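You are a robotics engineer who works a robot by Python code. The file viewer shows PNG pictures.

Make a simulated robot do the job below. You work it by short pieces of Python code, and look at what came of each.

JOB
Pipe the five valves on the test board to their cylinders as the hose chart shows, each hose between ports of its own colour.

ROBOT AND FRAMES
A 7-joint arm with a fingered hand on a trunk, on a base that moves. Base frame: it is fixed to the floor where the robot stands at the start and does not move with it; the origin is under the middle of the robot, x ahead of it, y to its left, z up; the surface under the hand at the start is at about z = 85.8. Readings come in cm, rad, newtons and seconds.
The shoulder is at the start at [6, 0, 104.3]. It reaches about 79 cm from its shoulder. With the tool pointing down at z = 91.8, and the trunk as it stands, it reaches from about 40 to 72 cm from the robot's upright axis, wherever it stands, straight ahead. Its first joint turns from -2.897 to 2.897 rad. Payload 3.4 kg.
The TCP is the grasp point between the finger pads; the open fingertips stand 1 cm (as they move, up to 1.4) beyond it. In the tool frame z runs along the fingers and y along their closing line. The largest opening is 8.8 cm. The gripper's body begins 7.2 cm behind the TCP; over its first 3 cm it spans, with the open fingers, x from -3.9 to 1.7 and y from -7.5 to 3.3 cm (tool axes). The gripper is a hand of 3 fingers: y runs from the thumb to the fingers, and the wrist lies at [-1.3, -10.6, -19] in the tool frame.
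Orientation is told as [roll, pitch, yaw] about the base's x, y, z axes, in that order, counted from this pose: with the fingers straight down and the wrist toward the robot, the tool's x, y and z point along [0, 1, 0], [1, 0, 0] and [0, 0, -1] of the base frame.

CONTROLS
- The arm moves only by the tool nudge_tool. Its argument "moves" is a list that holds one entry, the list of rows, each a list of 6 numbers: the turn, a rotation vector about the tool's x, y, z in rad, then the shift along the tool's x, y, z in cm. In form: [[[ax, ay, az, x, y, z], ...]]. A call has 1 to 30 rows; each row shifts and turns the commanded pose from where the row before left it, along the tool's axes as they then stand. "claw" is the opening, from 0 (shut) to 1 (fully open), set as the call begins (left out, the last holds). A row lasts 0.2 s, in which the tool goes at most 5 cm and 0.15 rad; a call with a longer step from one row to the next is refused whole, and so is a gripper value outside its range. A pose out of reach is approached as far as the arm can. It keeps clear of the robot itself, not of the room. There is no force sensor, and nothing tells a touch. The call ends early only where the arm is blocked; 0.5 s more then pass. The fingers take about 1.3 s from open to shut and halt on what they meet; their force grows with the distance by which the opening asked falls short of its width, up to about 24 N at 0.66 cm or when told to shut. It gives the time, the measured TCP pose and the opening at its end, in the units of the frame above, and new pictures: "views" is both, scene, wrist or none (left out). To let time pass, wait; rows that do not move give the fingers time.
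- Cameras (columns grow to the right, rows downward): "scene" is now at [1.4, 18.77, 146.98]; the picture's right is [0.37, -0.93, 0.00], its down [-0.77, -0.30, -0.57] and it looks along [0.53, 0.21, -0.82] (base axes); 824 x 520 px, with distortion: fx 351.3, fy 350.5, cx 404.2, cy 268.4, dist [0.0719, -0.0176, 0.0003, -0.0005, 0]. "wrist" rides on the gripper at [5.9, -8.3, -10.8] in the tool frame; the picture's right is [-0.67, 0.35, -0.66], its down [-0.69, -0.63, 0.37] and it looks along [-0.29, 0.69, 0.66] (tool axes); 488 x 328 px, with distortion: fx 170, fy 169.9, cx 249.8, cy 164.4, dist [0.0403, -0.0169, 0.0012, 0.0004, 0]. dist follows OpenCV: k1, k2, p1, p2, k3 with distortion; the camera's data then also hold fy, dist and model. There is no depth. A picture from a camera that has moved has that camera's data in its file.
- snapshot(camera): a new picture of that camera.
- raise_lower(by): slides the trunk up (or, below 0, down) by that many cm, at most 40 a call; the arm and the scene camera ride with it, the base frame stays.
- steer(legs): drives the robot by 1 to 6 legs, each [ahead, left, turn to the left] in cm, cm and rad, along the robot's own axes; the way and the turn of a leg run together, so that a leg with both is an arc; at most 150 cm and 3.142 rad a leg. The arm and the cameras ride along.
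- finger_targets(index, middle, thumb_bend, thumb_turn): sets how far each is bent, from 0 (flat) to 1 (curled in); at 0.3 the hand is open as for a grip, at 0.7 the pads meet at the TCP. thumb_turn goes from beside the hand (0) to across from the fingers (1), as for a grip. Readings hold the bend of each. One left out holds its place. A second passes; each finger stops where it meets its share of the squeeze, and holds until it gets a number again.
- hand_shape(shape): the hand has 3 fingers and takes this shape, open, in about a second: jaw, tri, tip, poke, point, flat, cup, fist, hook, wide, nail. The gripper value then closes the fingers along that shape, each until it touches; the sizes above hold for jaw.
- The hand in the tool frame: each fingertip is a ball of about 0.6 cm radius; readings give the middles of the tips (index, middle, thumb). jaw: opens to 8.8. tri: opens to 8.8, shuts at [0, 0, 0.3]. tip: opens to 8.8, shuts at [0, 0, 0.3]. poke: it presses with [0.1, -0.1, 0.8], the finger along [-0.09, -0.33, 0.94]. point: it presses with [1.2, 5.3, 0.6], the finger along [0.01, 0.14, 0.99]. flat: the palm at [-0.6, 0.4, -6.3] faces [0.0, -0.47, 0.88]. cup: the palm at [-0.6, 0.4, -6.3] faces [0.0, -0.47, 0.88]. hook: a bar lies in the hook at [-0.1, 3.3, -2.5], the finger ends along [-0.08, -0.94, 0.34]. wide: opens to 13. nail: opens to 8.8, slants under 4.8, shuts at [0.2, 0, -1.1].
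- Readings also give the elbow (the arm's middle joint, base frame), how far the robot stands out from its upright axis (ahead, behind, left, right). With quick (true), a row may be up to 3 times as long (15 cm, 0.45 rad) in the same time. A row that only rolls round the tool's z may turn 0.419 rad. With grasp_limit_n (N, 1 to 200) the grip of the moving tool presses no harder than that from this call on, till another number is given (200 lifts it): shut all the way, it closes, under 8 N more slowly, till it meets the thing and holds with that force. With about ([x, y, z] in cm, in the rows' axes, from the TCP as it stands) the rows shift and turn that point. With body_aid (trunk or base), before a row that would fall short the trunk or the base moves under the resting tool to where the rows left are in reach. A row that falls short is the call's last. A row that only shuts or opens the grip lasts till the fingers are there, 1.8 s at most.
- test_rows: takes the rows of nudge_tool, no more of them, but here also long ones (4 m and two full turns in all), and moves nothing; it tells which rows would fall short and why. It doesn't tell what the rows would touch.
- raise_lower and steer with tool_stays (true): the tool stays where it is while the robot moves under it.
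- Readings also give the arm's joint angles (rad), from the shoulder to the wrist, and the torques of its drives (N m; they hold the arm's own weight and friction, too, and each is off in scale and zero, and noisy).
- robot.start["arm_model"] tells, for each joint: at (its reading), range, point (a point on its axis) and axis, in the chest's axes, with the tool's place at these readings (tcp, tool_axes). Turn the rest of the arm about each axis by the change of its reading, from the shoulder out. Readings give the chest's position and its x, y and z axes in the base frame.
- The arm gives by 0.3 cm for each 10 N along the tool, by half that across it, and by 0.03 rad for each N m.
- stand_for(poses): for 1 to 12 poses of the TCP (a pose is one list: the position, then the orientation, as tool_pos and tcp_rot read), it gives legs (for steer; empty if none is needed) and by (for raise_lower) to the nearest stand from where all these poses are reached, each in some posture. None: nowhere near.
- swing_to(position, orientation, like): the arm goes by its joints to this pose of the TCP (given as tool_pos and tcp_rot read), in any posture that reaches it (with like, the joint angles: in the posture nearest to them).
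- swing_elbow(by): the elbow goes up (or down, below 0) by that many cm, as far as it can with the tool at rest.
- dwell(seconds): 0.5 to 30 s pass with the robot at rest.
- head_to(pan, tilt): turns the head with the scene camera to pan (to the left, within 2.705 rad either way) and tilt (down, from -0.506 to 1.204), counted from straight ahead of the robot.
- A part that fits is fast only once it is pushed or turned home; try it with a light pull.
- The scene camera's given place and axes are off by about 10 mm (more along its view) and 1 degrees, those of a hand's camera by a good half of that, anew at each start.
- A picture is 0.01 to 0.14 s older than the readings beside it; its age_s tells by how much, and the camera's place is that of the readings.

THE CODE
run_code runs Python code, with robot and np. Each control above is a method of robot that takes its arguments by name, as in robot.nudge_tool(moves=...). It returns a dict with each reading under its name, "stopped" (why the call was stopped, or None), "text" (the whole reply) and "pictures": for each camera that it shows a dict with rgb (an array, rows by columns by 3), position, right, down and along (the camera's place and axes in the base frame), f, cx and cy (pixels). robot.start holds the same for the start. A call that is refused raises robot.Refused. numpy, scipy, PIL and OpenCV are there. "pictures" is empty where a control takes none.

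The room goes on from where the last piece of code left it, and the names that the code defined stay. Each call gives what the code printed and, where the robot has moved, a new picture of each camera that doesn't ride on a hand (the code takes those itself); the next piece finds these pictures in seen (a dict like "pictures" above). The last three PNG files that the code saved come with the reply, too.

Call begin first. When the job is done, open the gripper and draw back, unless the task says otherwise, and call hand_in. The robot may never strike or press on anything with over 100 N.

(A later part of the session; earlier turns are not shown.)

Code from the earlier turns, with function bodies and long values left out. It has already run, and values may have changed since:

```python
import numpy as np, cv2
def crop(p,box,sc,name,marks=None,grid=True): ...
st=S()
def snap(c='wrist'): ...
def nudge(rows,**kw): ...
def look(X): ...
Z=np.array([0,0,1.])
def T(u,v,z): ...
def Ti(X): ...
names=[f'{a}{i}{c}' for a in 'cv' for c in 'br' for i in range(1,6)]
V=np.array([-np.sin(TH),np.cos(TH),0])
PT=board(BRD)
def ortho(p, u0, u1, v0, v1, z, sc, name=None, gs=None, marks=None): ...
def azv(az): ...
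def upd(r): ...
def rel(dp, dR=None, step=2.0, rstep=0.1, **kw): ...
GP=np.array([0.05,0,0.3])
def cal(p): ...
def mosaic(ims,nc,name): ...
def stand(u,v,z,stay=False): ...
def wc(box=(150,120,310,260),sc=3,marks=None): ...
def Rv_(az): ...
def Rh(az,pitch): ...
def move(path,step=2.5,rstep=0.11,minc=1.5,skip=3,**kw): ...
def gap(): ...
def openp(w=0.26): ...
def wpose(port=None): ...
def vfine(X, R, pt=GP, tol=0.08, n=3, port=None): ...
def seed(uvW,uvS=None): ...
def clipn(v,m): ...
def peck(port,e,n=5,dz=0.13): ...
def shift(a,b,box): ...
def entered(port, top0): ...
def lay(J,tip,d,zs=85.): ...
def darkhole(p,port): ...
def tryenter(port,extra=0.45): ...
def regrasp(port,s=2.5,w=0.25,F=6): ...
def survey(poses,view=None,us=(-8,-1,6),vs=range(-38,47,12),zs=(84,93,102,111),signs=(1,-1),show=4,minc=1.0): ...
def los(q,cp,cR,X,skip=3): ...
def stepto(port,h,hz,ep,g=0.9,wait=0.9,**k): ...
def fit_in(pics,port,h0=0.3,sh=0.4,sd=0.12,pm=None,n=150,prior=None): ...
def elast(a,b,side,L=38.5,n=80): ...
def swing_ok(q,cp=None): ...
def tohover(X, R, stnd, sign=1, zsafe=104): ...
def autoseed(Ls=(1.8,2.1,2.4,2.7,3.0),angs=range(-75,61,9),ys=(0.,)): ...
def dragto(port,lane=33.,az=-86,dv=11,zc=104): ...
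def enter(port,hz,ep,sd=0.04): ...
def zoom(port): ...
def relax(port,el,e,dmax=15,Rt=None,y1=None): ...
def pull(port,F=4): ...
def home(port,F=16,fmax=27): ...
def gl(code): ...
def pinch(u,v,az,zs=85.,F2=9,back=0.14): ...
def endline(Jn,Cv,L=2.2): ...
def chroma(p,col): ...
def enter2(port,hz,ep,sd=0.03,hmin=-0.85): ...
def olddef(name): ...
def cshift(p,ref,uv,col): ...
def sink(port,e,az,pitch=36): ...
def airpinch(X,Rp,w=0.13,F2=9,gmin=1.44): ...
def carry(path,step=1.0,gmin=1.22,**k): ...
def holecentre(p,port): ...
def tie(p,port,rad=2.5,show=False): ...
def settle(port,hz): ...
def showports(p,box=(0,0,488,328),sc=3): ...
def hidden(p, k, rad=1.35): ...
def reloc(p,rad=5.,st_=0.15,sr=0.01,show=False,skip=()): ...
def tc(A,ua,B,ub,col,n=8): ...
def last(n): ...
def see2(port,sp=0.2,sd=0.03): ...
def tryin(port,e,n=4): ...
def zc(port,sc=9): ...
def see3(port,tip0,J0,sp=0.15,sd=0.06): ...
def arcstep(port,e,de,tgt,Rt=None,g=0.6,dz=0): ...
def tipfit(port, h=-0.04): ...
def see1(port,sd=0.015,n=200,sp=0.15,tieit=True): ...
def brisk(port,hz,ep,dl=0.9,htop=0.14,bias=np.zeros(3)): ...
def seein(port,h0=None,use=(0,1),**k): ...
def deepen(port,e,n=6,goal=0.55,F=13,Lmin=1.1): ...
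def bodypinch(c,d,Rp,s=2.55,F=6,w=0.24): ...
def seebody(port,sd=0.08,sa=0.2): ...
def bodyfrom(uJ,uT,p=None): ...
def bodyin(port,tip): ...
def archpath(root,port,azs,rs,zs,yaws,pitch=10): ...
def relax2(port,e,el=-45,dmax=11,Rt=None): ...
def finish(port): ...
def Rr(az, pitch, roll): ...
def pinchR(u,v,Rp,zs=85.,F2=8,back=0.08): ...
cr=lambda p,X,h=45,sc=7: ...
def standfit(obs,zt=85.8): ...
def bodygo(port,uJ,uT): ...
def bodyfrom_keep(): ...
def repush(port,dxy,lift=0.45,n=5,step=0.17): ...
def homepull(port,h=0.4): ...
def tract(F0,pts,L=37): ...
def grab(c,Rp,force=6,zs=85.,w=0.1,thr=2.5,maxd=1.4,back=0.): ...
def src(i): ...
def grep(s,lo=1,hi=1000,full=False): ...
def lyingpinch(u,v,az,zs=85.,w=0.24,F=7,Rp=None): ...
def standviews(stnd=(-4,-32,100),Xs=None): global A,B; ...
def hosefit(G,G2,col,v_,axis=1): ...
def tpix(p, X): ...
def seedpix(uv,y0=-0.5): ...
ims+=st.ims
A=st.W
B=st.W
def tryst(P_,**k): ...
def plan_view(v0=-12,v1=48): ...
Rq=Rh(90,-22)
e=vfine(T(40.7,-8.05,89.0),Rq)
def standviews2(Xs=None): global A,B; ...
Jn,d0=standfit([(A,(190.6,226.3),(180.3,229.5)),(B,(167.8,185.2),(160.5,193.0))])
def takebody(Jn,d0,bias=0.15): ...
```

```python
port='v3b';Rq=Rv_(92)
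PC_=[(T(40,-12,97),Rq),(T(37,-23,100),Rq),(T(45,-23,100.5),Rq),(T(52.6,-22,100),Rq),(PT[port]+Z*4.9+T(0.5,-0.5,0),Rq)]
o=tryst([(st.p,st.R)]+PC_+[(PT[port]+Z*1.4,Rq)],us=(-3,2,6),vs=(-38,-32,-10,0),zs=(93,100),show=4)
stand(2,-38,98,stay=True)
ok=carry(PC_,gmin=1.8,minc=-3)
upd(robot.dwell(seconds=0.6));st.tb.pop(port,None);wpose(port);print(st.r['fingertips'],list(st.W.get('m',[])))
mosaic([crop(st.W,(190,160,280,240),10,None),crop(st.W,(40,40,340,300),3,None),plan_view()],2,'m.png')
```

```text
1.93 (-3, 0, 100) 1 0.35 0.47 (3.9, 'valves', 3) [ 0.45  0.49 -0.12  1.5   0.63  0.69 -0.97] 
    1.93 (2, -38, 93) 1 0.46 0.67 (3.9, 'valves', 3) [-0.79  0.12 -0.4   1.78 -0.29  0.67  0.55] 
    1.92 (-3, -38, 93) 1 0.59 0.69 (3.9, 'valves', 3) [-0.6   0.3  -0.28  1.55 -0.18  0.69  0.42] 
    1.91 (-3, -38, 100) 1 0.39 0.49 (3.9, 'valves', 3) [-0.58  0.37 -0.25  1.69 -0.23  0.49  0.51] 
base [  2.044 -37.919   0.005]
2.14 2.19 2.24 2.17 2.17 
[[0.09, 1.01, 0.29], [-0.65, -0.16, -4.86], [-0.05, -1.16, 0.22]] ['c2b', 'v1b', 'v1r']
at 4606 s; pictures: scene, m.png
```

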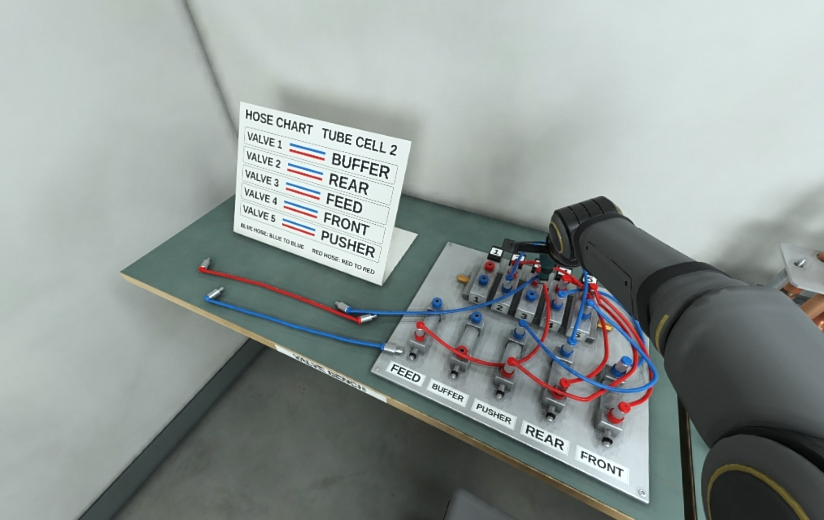

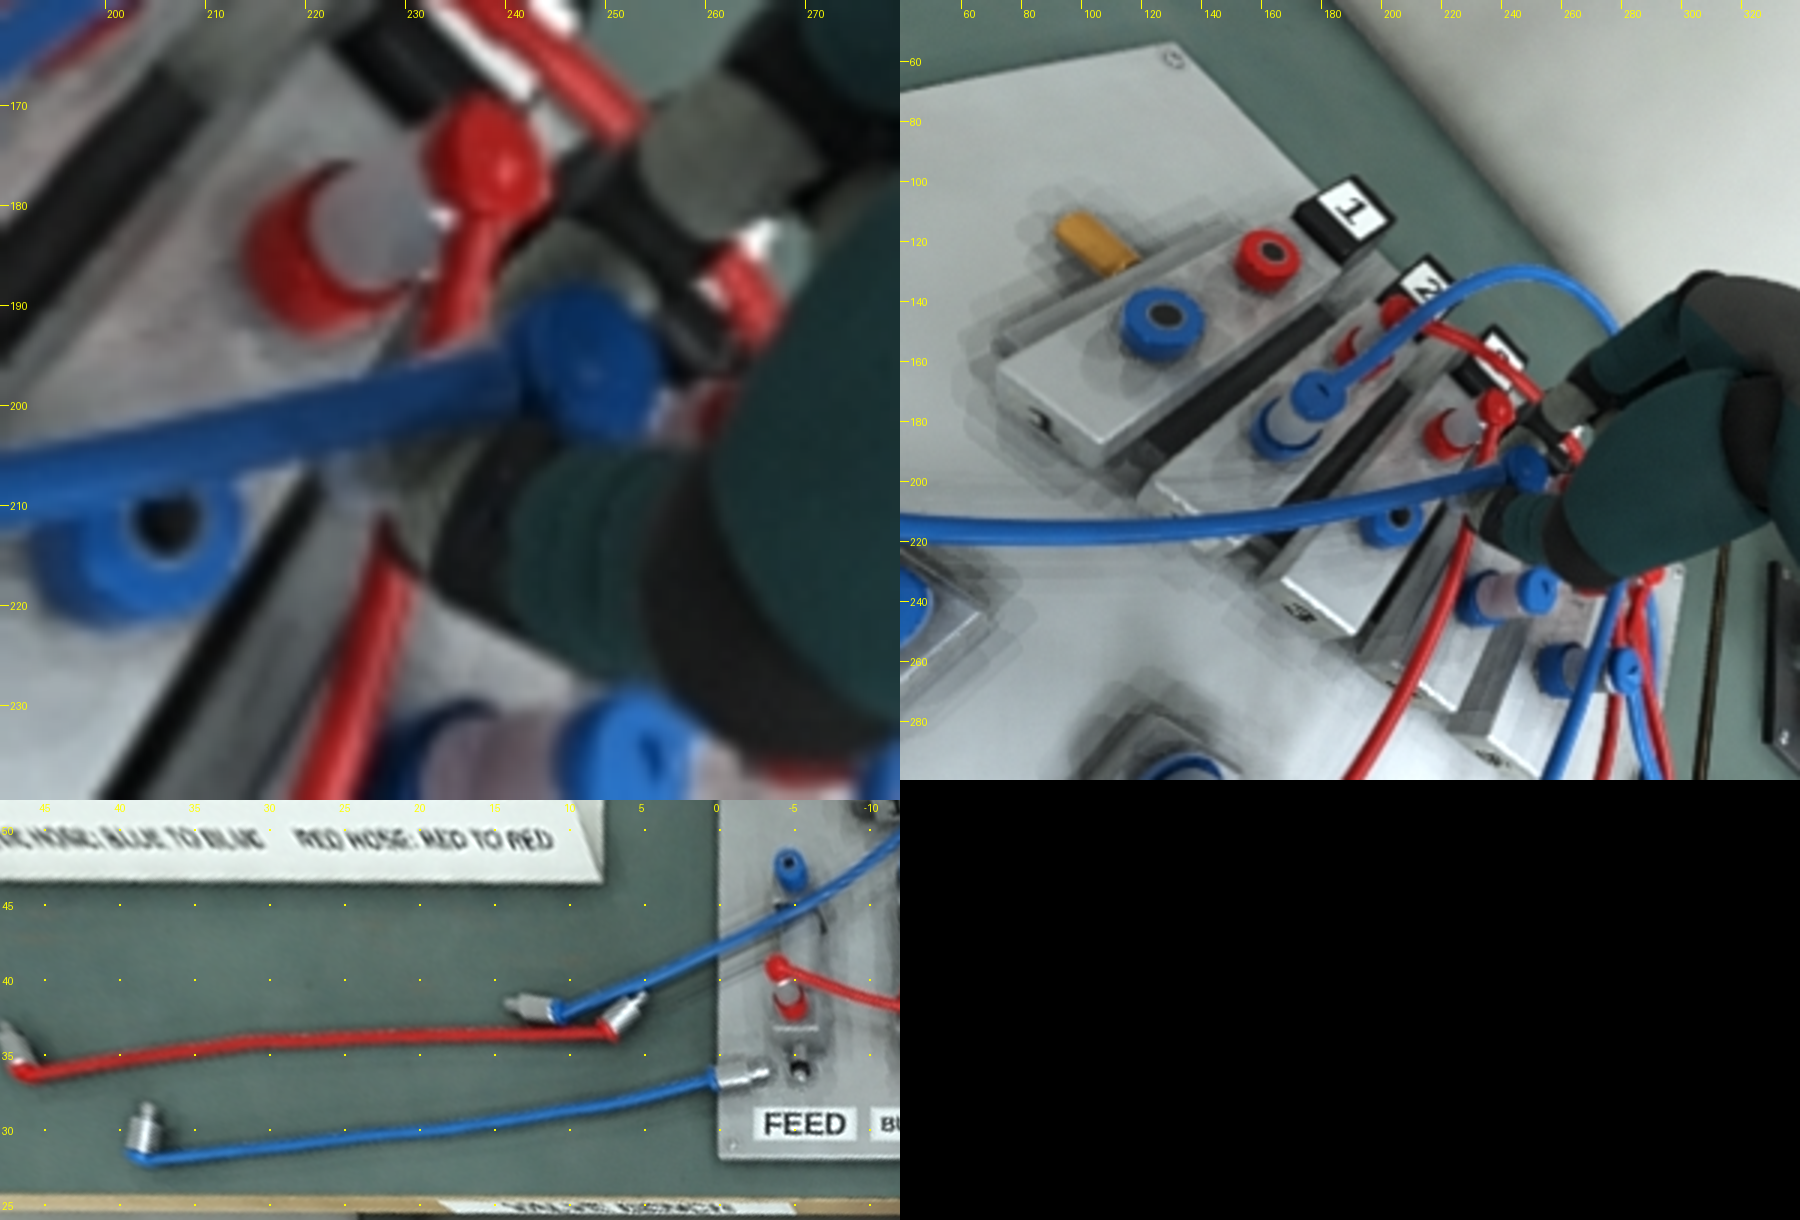

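```python
Rq=Rv_(118)
ok=carry([(PT[port]+Z*4.9+T(0.5,-0.3,0),Rq)],gmin=1.8,minc=-3)
upd(robot.dwell(seconds=0.6));wpose(port);print(st.r['fingertips'],list(st.W.get('m',[])),st.q.round(2))
mosaic([crop(st.W,(190,160,280,240),10,None),crop(st.W,(40,40,340,300),3,None)],2,'m.png')
```

```text
2.25 
[[0.09, 1.01, 0.29], [-0.65, -0.16, -4.86], [-0.08, -1.24, 0.2]] ['c1b', 'c2b', 'v1b', 'v1r'] [-0.18  0.14  0.11  1.79  0.2   0.58 -0.35]
at 4608 s; pictures: scene, m.png
```

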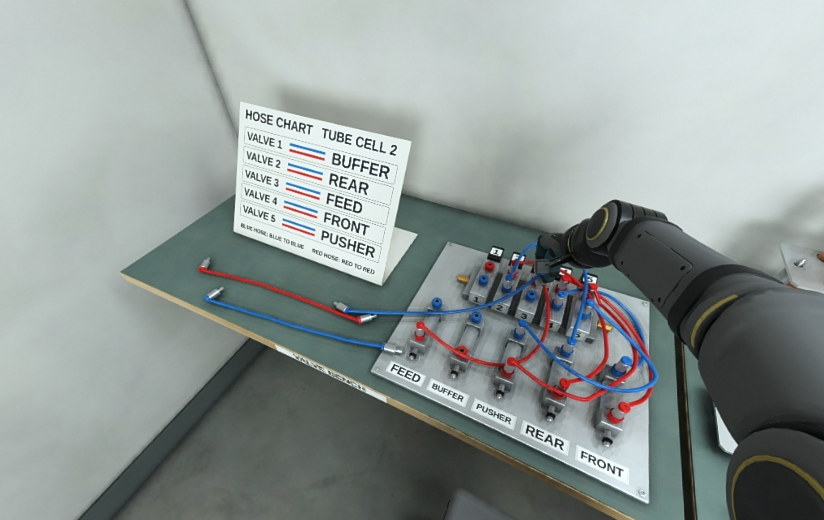

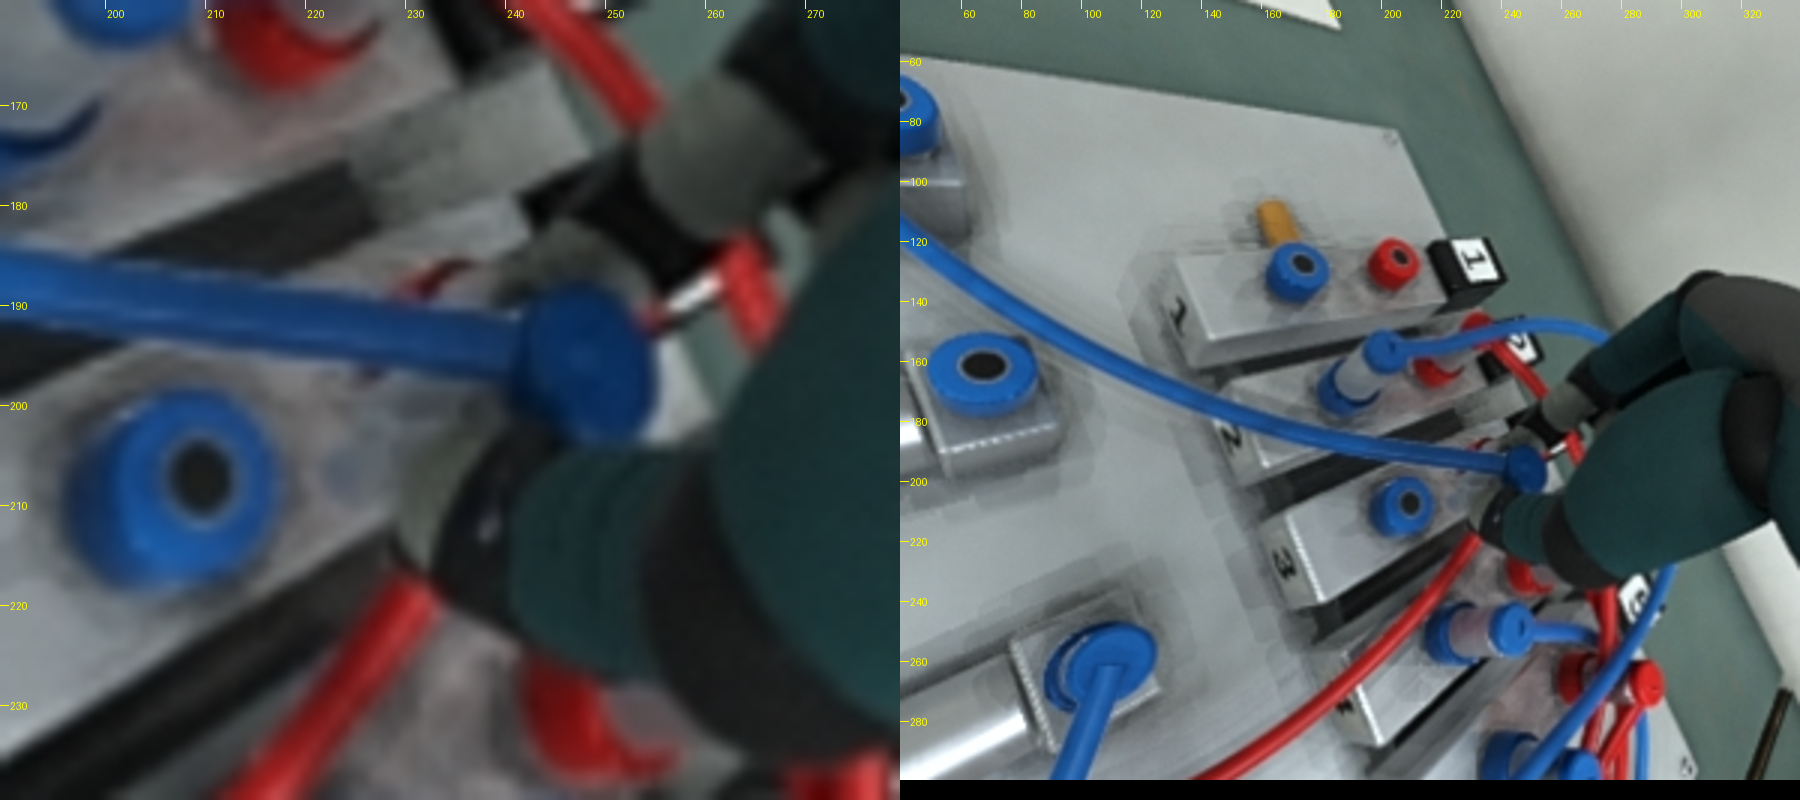

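```python
c,s=holecentre(st.W,port);print(c,s);st.tb[port]=c;wpose(port)
bodygo(port,(248.7,195.7),(225.4,206.2))
```

```text
[-0.246 -0.025] 0.18393546342849731
tip [ 0.53 -0.53  1.8 ] d [ 0.07 -0.04 -1.  ] x [ 0.02 -0.02  0.03  0.    2.65] res [-0.  -0.1 -0.  -0. ]
[ 0.38 -0.63  1.78] [ 0.02 -0.07 -1.  ] 3.8
[0.03 0.03 0.01] [ 1.4  0.6 -1. ] 2.24
[ 0.02  0.09 -0.13] [1.7 0.3 0.2] 2.07
weak tie 4.5 [-0.04  0.14 -0.26] [ 0.7 -0.2  3.2] 2.07
weak tie 4.2 [-0.01  0.14 -0.38] [0.6 0.1 4.4] 2.07
at 4618 s; pictures: scene, m.png
```

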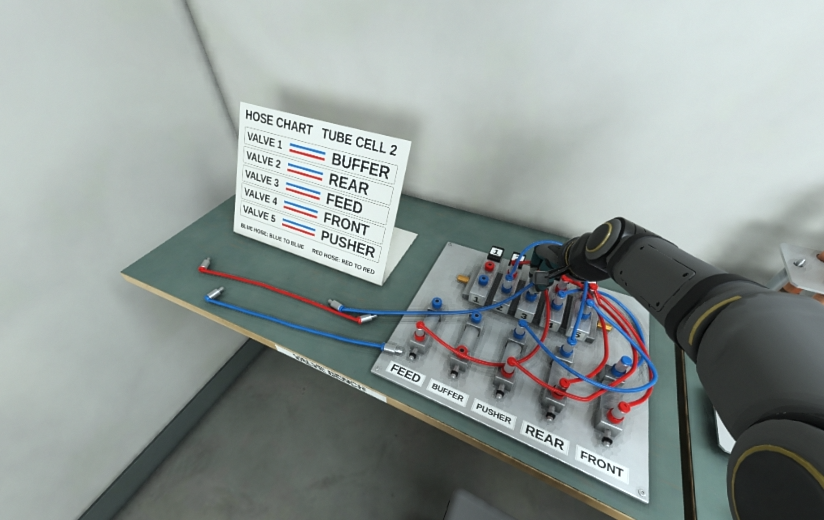

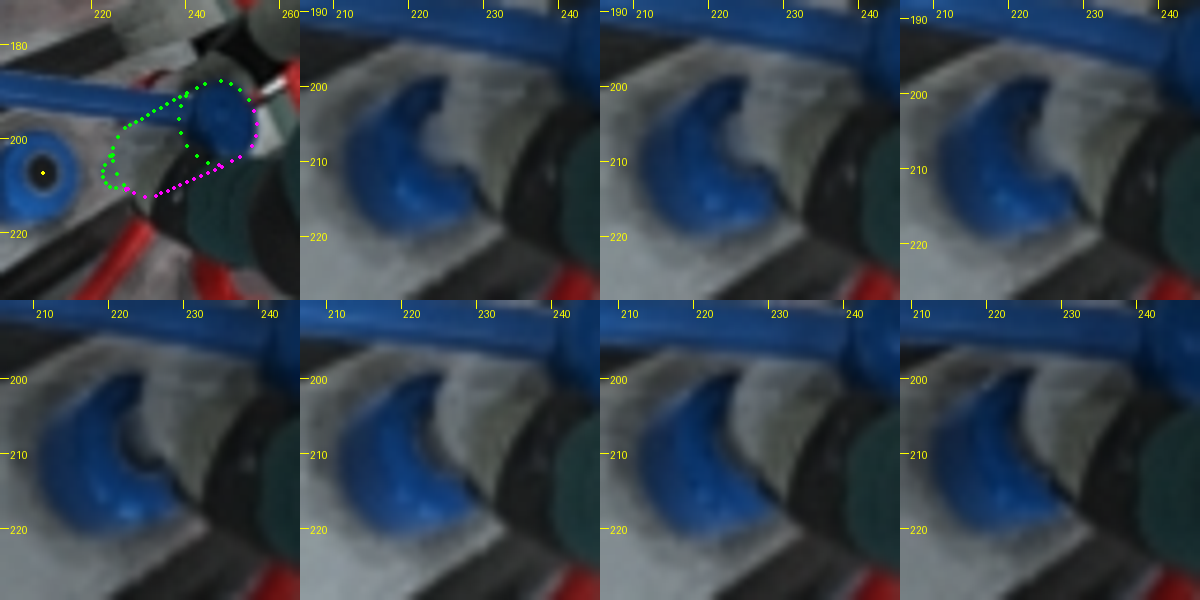

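```python
import time
for n in ['homepull','finish','seein','bodygo','repush','takebody','standfit','standviews','standviews2']:
    try:
        print('-----',n); r=last(n); 
        if r: print(r)
    except Exception as ex: print(n,ex)
```

```text
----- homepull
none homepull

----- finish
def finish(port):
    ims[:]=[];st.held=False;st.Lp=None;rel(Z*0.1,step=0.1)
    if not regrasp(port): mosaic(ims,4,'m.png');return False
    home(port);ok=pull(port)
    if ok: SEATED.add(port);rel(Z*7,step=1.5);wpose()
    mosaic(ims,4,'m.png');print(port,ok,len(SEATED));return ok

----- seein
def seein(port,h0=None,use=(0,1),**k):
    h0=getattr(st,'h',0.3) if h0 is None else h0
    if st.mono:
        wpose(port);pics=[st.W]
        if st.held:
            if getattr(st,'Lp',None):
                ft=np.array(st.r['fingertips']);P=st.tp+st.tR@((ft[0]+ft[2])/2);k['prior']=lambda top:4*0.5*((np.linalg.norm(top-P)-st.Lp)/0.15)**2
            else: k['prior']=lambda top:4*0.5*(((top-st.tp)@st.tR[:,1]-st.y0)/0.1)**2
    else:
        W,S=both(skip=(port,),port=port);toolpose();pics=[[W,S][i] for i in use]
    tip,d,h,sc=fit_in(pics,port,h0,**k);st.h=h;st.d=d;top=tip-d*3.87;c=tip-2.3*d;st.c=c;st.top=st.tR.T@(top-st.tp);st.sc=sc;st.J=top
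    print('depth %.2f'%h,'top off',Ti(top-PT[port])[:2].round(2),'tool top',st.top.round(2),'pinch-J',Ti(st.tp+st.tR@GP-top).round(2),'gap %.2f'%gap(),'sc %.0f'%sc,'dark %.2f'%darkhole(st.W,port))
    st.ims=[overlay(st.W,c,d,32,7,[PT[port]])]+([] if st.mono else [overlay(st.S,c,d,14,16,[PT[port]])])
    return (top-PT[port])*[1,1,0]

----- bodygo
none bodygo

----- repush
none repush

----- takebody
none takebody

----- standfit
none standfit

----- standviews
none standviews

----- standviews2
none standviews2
at 4618 s; pictures: none, as the robot has not moved
```

```python
import inspect
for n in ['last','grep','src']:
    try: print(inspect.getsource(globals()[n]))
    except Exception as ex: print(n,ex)
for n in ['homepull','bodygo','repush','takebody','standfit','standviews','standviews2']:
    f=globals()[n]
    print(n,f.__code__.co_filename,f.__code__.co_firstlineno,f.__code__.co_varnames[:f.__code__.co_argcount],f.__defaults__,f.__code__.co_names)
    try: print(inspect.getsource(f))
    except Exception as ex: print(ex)
```

```text
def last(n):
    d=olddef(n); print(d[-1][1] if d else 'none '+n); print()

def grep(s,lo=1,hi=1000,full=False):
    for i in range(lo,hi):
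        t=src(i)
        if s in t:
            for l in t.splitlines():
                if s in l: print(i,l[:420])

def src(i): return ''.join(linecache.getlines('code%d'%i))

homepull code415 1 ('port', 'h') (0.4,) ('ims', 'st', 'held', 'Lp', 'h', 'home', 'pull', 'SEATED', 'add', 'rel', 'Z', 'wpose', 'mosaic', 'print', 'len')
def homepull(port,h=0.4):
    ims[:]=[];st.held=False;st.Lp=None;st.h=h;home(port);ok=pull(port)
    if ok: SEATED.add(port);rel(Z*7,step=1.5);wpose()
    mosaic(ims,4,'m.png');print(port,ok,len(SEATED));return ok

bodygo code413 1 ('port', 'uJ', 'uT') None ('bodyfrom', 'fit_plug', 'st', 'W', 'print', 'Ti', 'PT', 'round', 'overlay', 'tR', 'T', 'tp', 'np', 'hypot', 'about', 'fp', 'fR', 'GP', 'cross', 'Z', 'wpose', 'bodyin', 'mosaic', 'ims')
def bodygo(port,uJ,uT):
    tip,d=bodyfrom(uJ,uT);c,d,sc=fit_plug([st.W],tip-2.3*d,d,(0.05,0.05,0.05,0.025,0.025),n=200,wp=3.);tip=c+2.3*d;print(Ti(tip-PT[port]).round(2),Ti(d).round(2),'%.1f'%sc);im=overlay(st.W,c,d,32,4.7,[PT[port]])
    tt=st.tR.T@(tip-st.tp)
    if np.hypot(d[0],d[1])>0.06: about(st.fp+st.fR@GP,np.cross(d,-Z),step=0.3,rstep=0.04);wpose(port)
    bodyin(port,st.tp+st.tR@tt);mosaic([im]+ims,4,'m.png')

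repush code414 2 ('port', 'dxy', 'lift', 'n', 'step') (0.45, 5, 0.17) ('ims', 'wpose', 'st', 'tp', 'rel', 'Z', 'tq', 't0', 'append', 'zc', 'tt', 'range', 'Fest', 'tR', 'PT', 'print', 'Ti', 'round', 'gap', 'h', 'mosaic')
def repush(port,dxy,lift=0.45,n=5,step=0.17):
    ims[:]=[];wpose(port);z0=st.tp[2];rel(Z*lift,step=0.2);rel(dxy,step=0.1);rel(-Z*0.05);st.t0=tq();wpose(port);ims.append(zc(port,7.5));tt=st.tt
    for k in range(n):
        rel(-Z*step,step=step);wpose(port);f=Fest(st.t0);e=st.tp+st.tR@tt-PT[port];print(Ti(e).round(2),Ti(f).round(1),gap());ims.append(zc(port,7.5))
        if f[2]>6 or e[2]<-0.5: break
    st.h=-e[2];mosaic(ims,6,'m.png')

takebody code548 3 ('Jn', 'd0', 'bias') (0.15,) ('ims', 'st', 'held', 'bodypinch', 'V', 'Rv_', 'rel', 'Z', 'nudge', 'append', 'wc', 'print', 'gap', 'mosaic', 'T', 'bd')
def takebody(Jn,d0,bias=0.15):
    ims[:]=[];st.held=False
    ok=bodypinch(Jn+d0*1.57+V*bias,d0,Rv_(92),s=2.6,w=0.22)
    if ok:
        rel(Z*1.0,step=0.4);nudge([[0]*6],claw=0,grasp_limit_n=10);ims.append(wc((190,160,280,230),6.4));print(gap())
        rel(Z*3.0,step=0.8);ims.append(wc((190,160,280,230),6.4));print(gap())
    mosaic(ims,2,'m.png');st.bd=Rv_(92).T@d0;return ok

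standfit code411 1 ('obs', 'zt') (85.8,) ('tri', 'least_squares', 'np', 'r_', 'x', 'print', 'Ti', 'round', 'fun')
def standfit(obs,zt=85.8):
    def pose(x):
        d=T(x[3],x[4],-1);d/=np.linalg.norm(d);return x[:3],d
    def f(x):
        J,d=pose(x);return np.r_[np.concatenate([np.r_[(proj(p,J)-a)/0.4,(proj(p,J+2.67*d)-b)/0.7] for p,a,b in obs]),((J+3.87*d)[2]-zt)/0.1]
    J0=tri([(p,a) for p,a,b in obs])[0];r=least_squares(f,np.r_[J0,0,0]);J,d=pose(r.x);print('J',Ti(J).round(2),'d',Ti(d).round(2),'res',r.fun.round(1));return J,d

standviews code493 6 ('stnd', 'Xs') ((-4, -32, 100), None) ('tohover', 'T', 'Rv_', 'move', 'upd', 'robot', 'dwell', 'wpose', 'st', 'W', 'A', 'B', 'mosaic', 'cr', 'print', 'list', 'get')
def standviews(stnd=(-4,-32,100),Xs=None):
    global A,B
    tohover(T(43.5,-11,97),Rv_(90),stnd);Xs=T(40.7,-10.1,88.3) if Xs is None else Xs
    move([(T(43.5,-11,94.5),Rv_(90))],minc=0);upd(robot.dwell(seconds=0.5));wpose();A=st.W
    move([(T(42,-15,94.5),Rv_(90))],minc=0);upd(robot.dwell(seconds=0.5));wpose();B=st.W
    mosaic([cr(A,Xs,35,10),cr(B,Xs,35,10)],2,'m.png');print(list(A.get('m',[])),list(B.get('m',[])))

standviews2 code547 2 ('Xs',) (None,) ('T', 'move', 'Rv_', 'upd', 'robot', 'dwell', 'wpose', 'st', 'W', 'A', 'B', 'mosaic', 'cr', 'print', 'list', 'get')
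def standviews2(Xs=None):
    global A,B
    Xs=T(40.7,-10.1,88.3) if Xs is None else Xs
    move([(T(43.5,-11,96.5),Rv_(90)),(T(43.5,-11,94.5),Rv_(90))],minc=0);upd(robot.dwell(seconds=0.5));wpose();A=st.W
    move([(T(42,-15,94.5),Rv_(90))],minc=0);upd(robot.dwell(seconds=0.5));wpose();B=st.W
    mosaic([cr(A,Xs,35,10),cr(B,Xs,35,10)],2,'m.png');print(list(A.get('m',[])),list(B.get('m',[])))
at 4618 s; pictures: none, as the robot has not moved
```

```python
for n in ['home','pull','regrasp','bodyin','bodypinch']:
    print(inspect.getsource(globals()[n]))
st.held=False; e=seein(port,0.38,sh=0.2,sd=0.06); mosaic(st.ims+[zc(port,7.5)],2,'m.png'); print(Ti(e))
```

```text
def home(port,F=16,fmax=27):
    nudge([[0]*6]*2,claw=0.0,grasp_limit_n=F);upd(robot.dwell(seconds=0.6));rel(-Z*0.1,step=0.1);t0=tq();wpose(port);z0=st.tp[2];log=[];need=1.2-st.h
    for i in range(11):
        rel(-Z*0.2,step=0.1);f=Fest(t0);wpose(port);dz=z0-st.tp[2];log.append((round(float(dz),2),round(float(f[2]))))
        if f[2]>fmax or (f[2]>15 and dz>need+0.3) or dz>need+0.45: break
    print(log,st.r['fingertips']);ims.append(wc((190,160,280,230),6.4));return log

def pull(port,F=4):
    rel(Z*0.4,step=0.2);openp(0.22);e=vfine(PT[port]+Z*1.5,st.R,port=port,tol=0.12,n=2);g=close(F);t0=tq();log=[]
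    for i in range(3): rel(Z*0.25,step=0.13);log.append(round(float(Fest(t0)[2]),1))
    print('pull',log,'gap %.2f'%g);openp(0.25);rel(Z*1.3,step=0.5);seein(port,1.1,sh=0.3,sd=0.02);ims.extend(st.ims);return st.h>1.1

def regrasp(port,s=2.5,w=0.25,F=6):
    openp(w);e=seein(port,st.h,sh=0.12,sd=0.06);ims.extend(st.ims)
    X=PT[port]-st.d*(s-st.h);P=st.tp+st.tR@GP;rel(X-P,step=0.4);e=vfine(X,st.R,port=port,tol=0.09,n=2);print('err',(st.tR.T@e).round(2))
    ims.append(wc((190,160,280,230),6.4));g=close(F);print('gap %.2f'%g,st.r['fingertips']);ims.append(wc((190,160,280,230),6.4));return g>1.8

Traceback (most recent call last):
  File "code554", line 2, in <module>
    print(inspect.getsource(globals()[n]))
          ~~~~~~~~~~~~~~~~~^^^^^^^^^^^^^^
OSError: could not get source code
at 4618 s; pictures: none, as the robot has not moved
```

```python
st.held=False; e=seein(port,0.38,sh=0.2,sd=0.06); mosaic(st.ims+[zc(port,7.5)],2,'m.png'); print(Ti(e))
```

```text
weak tie 4.5 depth 0.37 top off [-0.    0.35] tool top [ 0.22 -0.02 -0.95] pinch-J [ 0.08 -0.06 -1.25] gap 2.07 sc 125 dark 0.00
[-0.     0.346  0.   ]
at 4618 s; pictures: m.png
```

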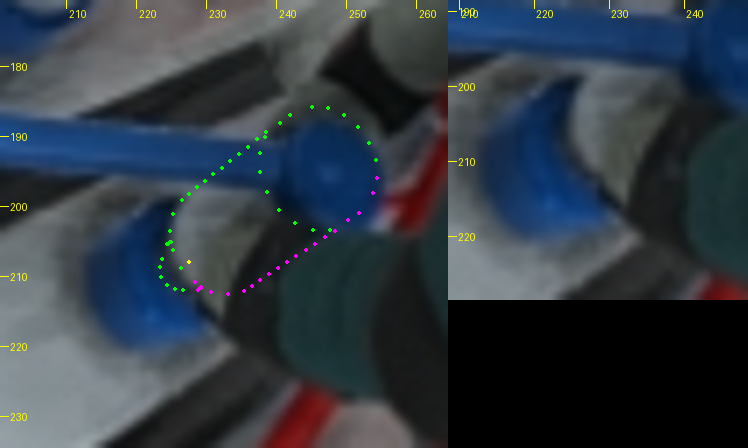

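```python
rel(-clipn(e,0.15)*0.8,step=0.1); homepull(port,0.38)
```

```text
weak tie 4.3 weak tie 4.2 weak tie 4.2 weak tie 4.1 weak tie 4.1 weak tie 2.9 weak tie 2.9 weak tie 2.9 weak tie 2.7 weak tie 2.7 weak tie 2.5 [(0.11, 0), (0.21, 3), (0.3, 6), (0.38, 8), (0.85, 6), (0.9, 7), (0.89, 11), (1.01, 12), (1.24, 14), (1.3, 14)] [[0.07, 0.91, 0.29], [-0.65, -0.16, -4.86], [-0.09, -1.15, 0.11]]
weak tie 2.5 weak tie 2.9 pull [-4.0, -5.9, -6.1] gap 2.16
weak tie 3.4 depth 1.34 top off [0.03 0.  ] tool top [-0.14 -0.01  1.16] pinch-J [-0.06  0.12  0.87] gap 3.54 sc 145 dark 0.00
v3b True 15
at 4640 s; pictures: scene, m.png
```

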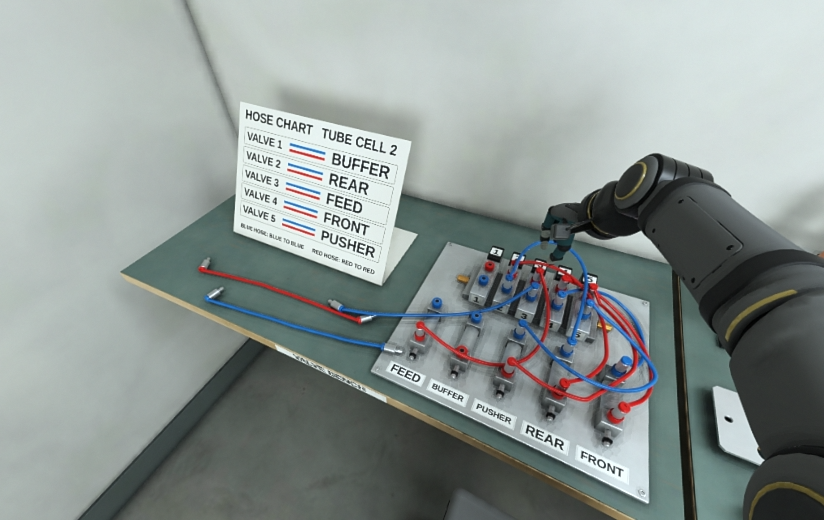

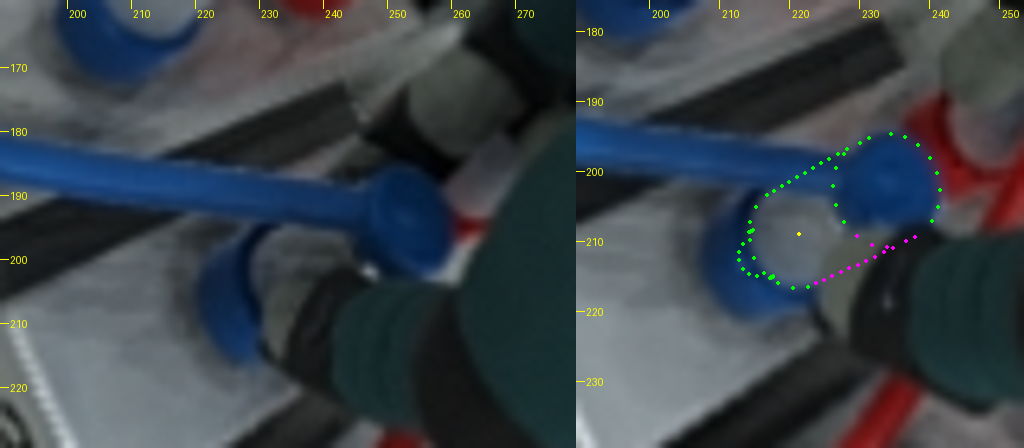

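```python
ims[:]=[]
move([(st.p+Z*4,st.R),(T(46,-12,106),Rv_(105))],minc=0.5);wpose();a=ortho(st.W,28,62,-30,6,89,24,None,gs=4,marks=np.array([PT[k] for k in names]))
move([(T(42,5,98),Rv_(95))],minc=0.5);upd(robot.dwell(seconds=0.5));wpose();b=ortho(st.W,30,48,-4,20,85.7,36)
look(T(40,0,88));S=reloc(cal(snap('scene')),2.,0.1,0.003)
mosaic([a,b],2,'m.png');crop(S,(270,160,560,360),4,'a.png');print(list(st.W.get('m',[])),st.q.round(2))
```

```text
['c1b', 'c2b', 'v1b'] [-0.82  0.53  0.34  1.23 -0.78  1.12  1.24]
at 4647 s; pictures: scene, m.png, a.png
```

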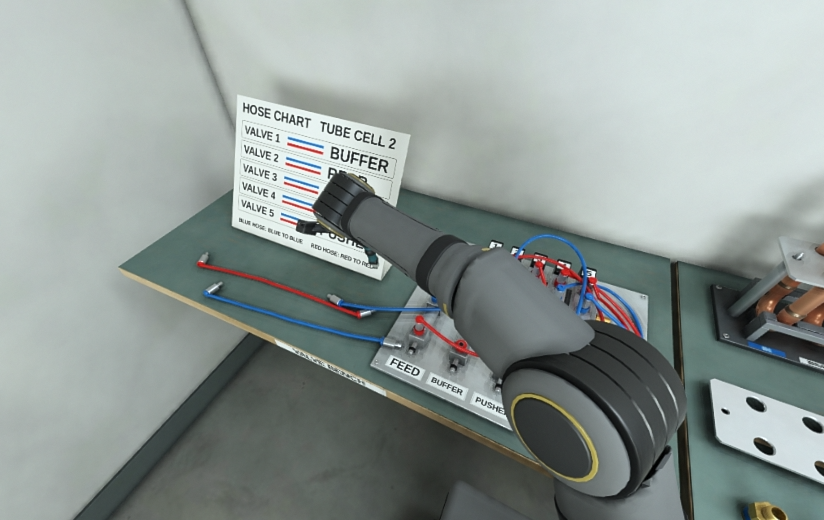

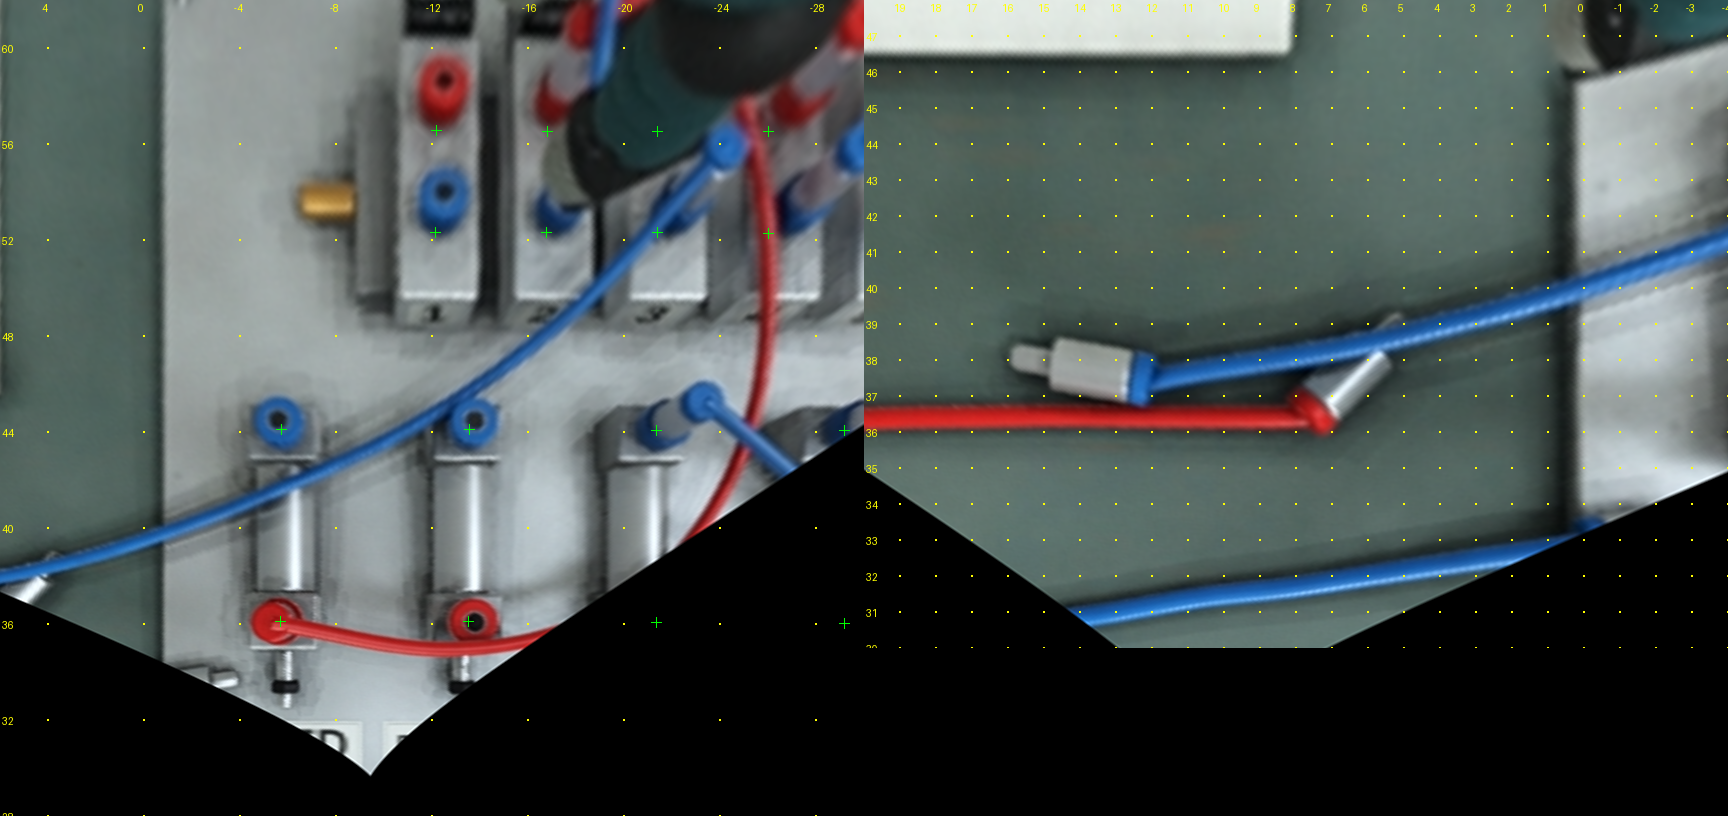

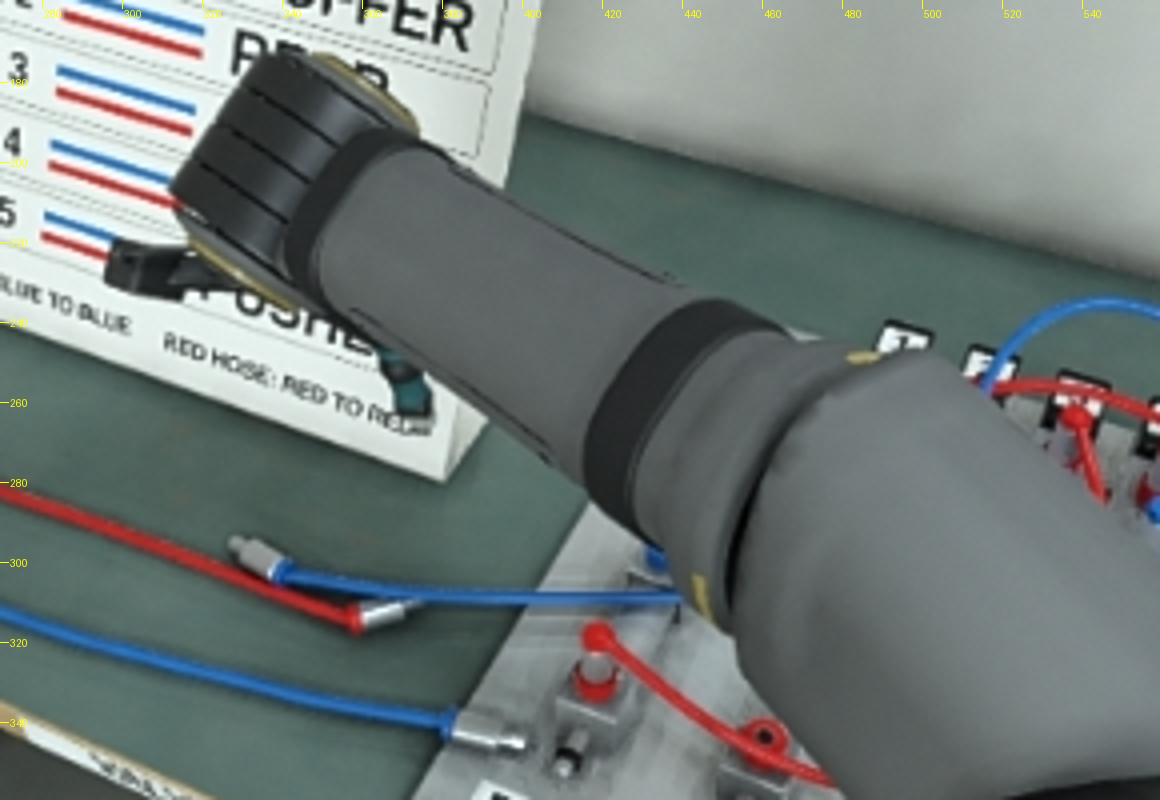

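```python
port='c1b';az=210
PA=[(T(38.5,8,92),Rv_(102)),(T(41,2,101),Rh(105,8)),(T(47,-2,109),Rh(115,10)),(T(54,-3,113),Rh(135,10)),(T(54,-3,110),Rh(165,12)),(T(50.5,-3,104),Rh(195,14))]
fin=[(PT[port]-azv(az)*2.5+Z*7,Rh(az,16)),(PT[port]-azv(az)*1.2+Z*1.5,Rh(az,16))]
o=survey([(T(37.8,9.8,86),Rv_(100))]+PA+fin,us=(-3,2,6),vs=(-38,-30,-22,-14,-6,2,10),zs=(93,100,107),signs=(1,),show=6,view=PT[port]+Z*2)
move([(T(38.2,8.5,91.5),Rv_(98))],minc=-1);upd(robot.dwell(seconds=0.5));wpose();A=st.W;a=ortho(A,32,44,4,18,85.9,55)
move([(T(40.5,5.0,92),Rv_(98))],minc=-1);upd(robot.dwell(seconds=0.5));wpose();B=st.W;b=ortho(B,32,44,4,18,85.9,55);mosaic([a,b],2,'m.png');print(list(A['m']),list(B['m']))
```

```text
2.96 (6, -30, 93) 1 0.47 0.84 (np.float64(2.406166585436737), 'self') [-0.27  0.15  0.12  1.78  0.73  1.16 -2.1 ] los 1.8 sin 0.75 dist 58
    2.92 (2, -22, 93) 1 0.46 0.68 (np.float64(3.988279024440705), 'self') [-0.19  0.22 -0.06  1.7   0.73  1.33 -2.27] los 1.7 sin 0.83 dist 60
    2.8 (6, -22, 93) 1 0.47 0.73 (np.float64(3.9048360930678703), 'self') [-0.56  0.08 -0.42  1.88  0.76  1.31 -2.29] los 1.5 sin 0.82 dist 58
    2.67 (6, -30, 100) 1 0.66 0.7 (np.float64(2.4959566004692277), 'self') [-0.29  0.24  0.09  1.9   0.81  1.01 -2.26] los 1.4 sin 0.74 dist 64
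    2.64 (-3, -22, 100) 1 0.52 0.5 (4.0, 'table', 3) [ 0.2   0.52  0.43  1.56  0.54  1.16 -2.25] los 1.7 sin 0.83 dist 69
    2.64 (2, -30, 100) 1 0.68 0.67 (np.float64(3.282798217631993), 'self') [ 0.02  0.4   0.44  1.72  0.62  1.   -2.15] los 1.6 sin 0.76 dist 66
['c1b'] ['c1b', 'c2b']
at 4651 s; pictures: scene, m.png
```

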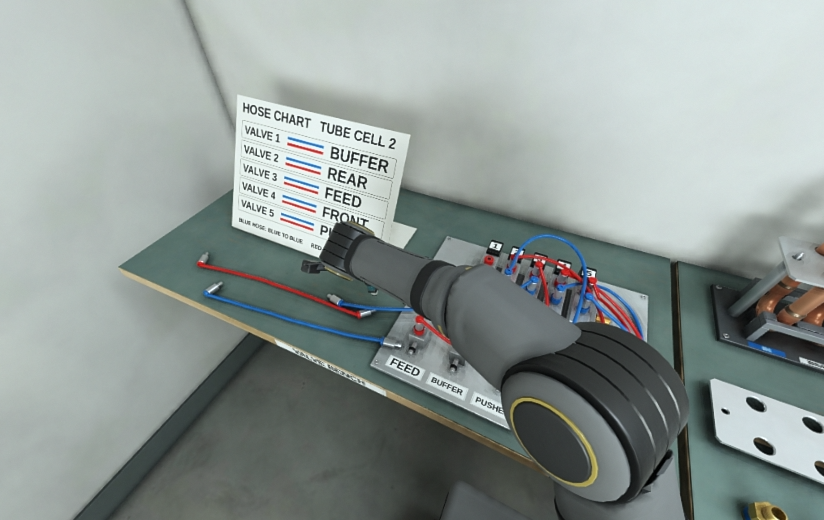

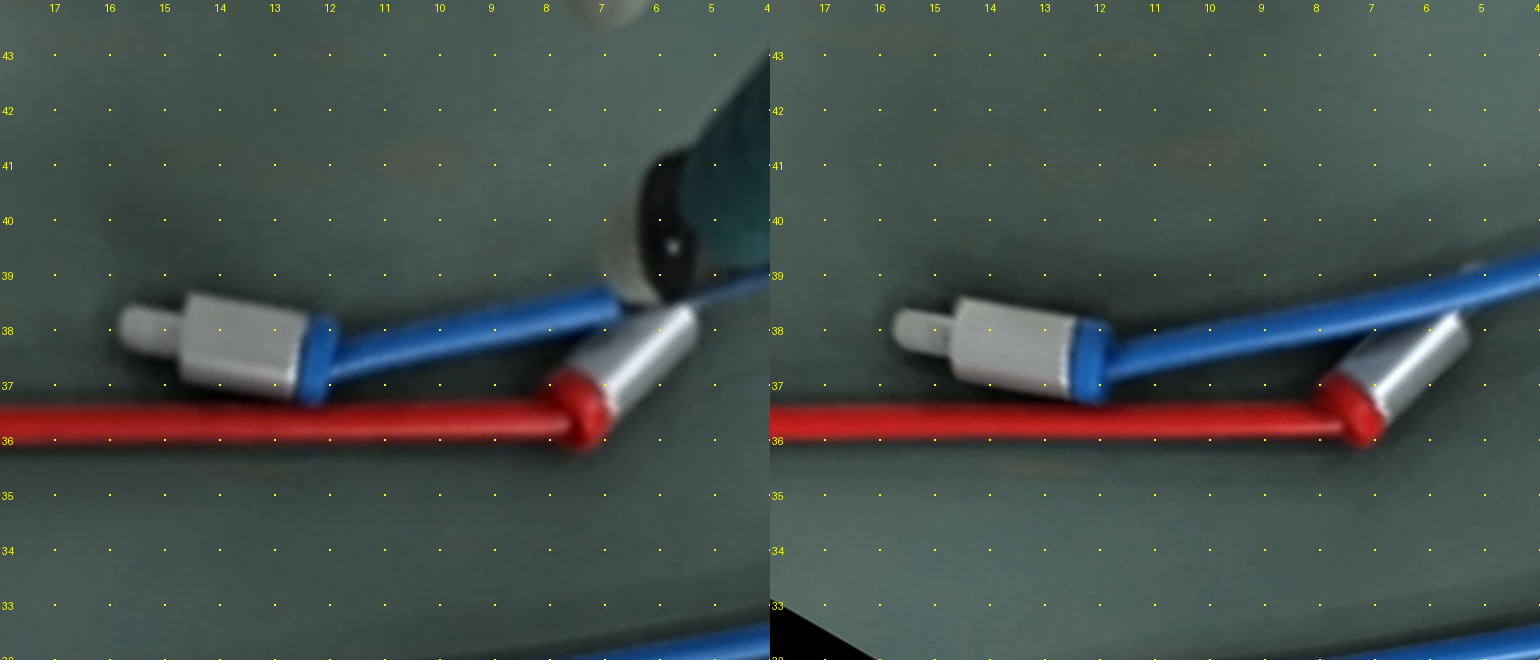

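```python
u_,z_=hosefit([(37.45,11.3,85.9),(37.75,10,85.9),(38.05,8.7,85.9),(38.35,7.4,85.9)],[(37.4,11.5,85.9),(37.7,10,85.9),(38.0,8.5,85.9),(38.5,6.3,85.9)],'b',9.7)
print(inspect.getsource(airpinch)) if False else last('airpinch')
last('grab');last('pinch');last('openp');print(GP,gap())
```

```text
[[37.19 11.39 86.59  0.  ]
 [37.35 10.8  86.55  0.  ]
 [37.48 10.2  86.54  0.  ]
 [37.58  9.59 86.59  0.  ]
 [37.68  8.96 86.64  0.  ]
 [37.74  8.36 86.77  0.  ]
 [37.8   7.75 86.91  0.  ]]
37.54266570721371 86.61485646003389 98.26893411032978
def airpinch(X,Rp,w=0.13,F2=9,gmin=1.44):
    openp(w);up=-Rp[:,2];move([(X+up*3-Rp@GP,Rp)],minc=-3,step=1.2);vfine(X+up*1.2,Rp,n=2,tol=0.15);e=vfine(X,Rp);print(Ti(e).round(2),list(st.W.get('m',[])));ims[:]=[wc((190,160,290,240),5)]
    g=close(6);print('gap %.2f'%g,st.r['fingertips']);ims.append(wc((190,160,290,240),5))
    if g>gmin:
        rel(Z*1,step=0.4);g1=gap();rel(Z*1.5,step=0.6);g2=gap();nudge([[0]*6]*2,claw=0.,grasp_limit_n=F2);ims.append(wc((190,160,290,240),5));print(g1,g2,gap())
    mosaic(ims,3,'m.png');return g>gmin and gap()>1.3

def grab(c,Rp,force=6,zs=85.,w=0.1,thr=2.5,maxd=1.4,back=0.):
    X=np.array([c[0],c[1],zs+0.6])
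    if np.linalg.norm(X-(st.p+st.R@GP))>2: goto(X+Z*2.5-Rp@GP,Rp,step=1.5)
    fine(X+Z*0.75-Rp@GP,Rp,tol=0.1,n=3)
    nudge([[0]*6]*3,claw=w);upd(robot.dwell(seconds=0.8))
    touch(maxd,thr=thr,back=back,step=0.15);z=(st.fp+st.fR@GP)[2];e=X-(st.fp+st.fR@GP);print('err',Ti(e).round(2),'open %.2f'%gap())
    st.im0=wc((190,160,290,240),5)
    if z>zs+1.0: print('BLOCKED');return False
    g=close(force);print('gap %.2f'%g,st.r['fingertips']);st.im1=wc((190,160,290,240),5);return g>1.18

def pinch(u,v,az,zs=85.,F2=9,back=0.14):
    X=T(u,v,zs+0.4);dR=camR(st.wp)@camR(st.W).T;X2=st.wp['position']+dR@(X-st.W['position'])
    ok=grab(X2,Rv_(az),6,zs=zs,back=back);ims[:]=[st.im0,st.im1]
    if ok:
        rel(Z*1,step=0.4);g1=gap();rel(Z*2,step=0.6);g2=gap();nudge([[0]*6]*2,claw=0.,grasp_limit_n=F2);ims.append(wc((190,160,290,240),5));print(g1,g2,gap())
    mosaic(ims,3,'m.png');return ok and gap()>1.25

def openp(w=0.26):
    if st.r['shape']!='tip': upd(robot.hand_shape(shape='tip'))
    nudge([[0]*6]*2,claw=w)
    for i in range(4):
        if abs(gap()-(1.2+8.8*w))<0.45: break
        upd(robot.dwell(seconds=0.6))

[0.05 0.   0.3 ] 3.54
at 4651 s; pictures: none, as the robot has not moved
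```

```python
stand(3,-29,99,stay=True);upd(robot.dwell(seconds=0.5));wpose()
ok=airpinch(T(37.54,9.75,86.5),Rv_(104),gmin=1.34,F2=7);print(ok,st.r['fingertips'])
```

```text
base [  2.911 -28.69   -0.006]
[-0.05 -0.11 -0.05] []
gap -0.24 [[0.48, -0.39, 0.14], [-0.7, -0.14, -4.83], [-0.29, -0.15, 0.29]]
False [[0.48, -0.39, 0.14], [-0.7, -0.14, -4.83], [-0.29, -0.15, 0.29]]
at 4666 s; pictures: scene, m.png
```

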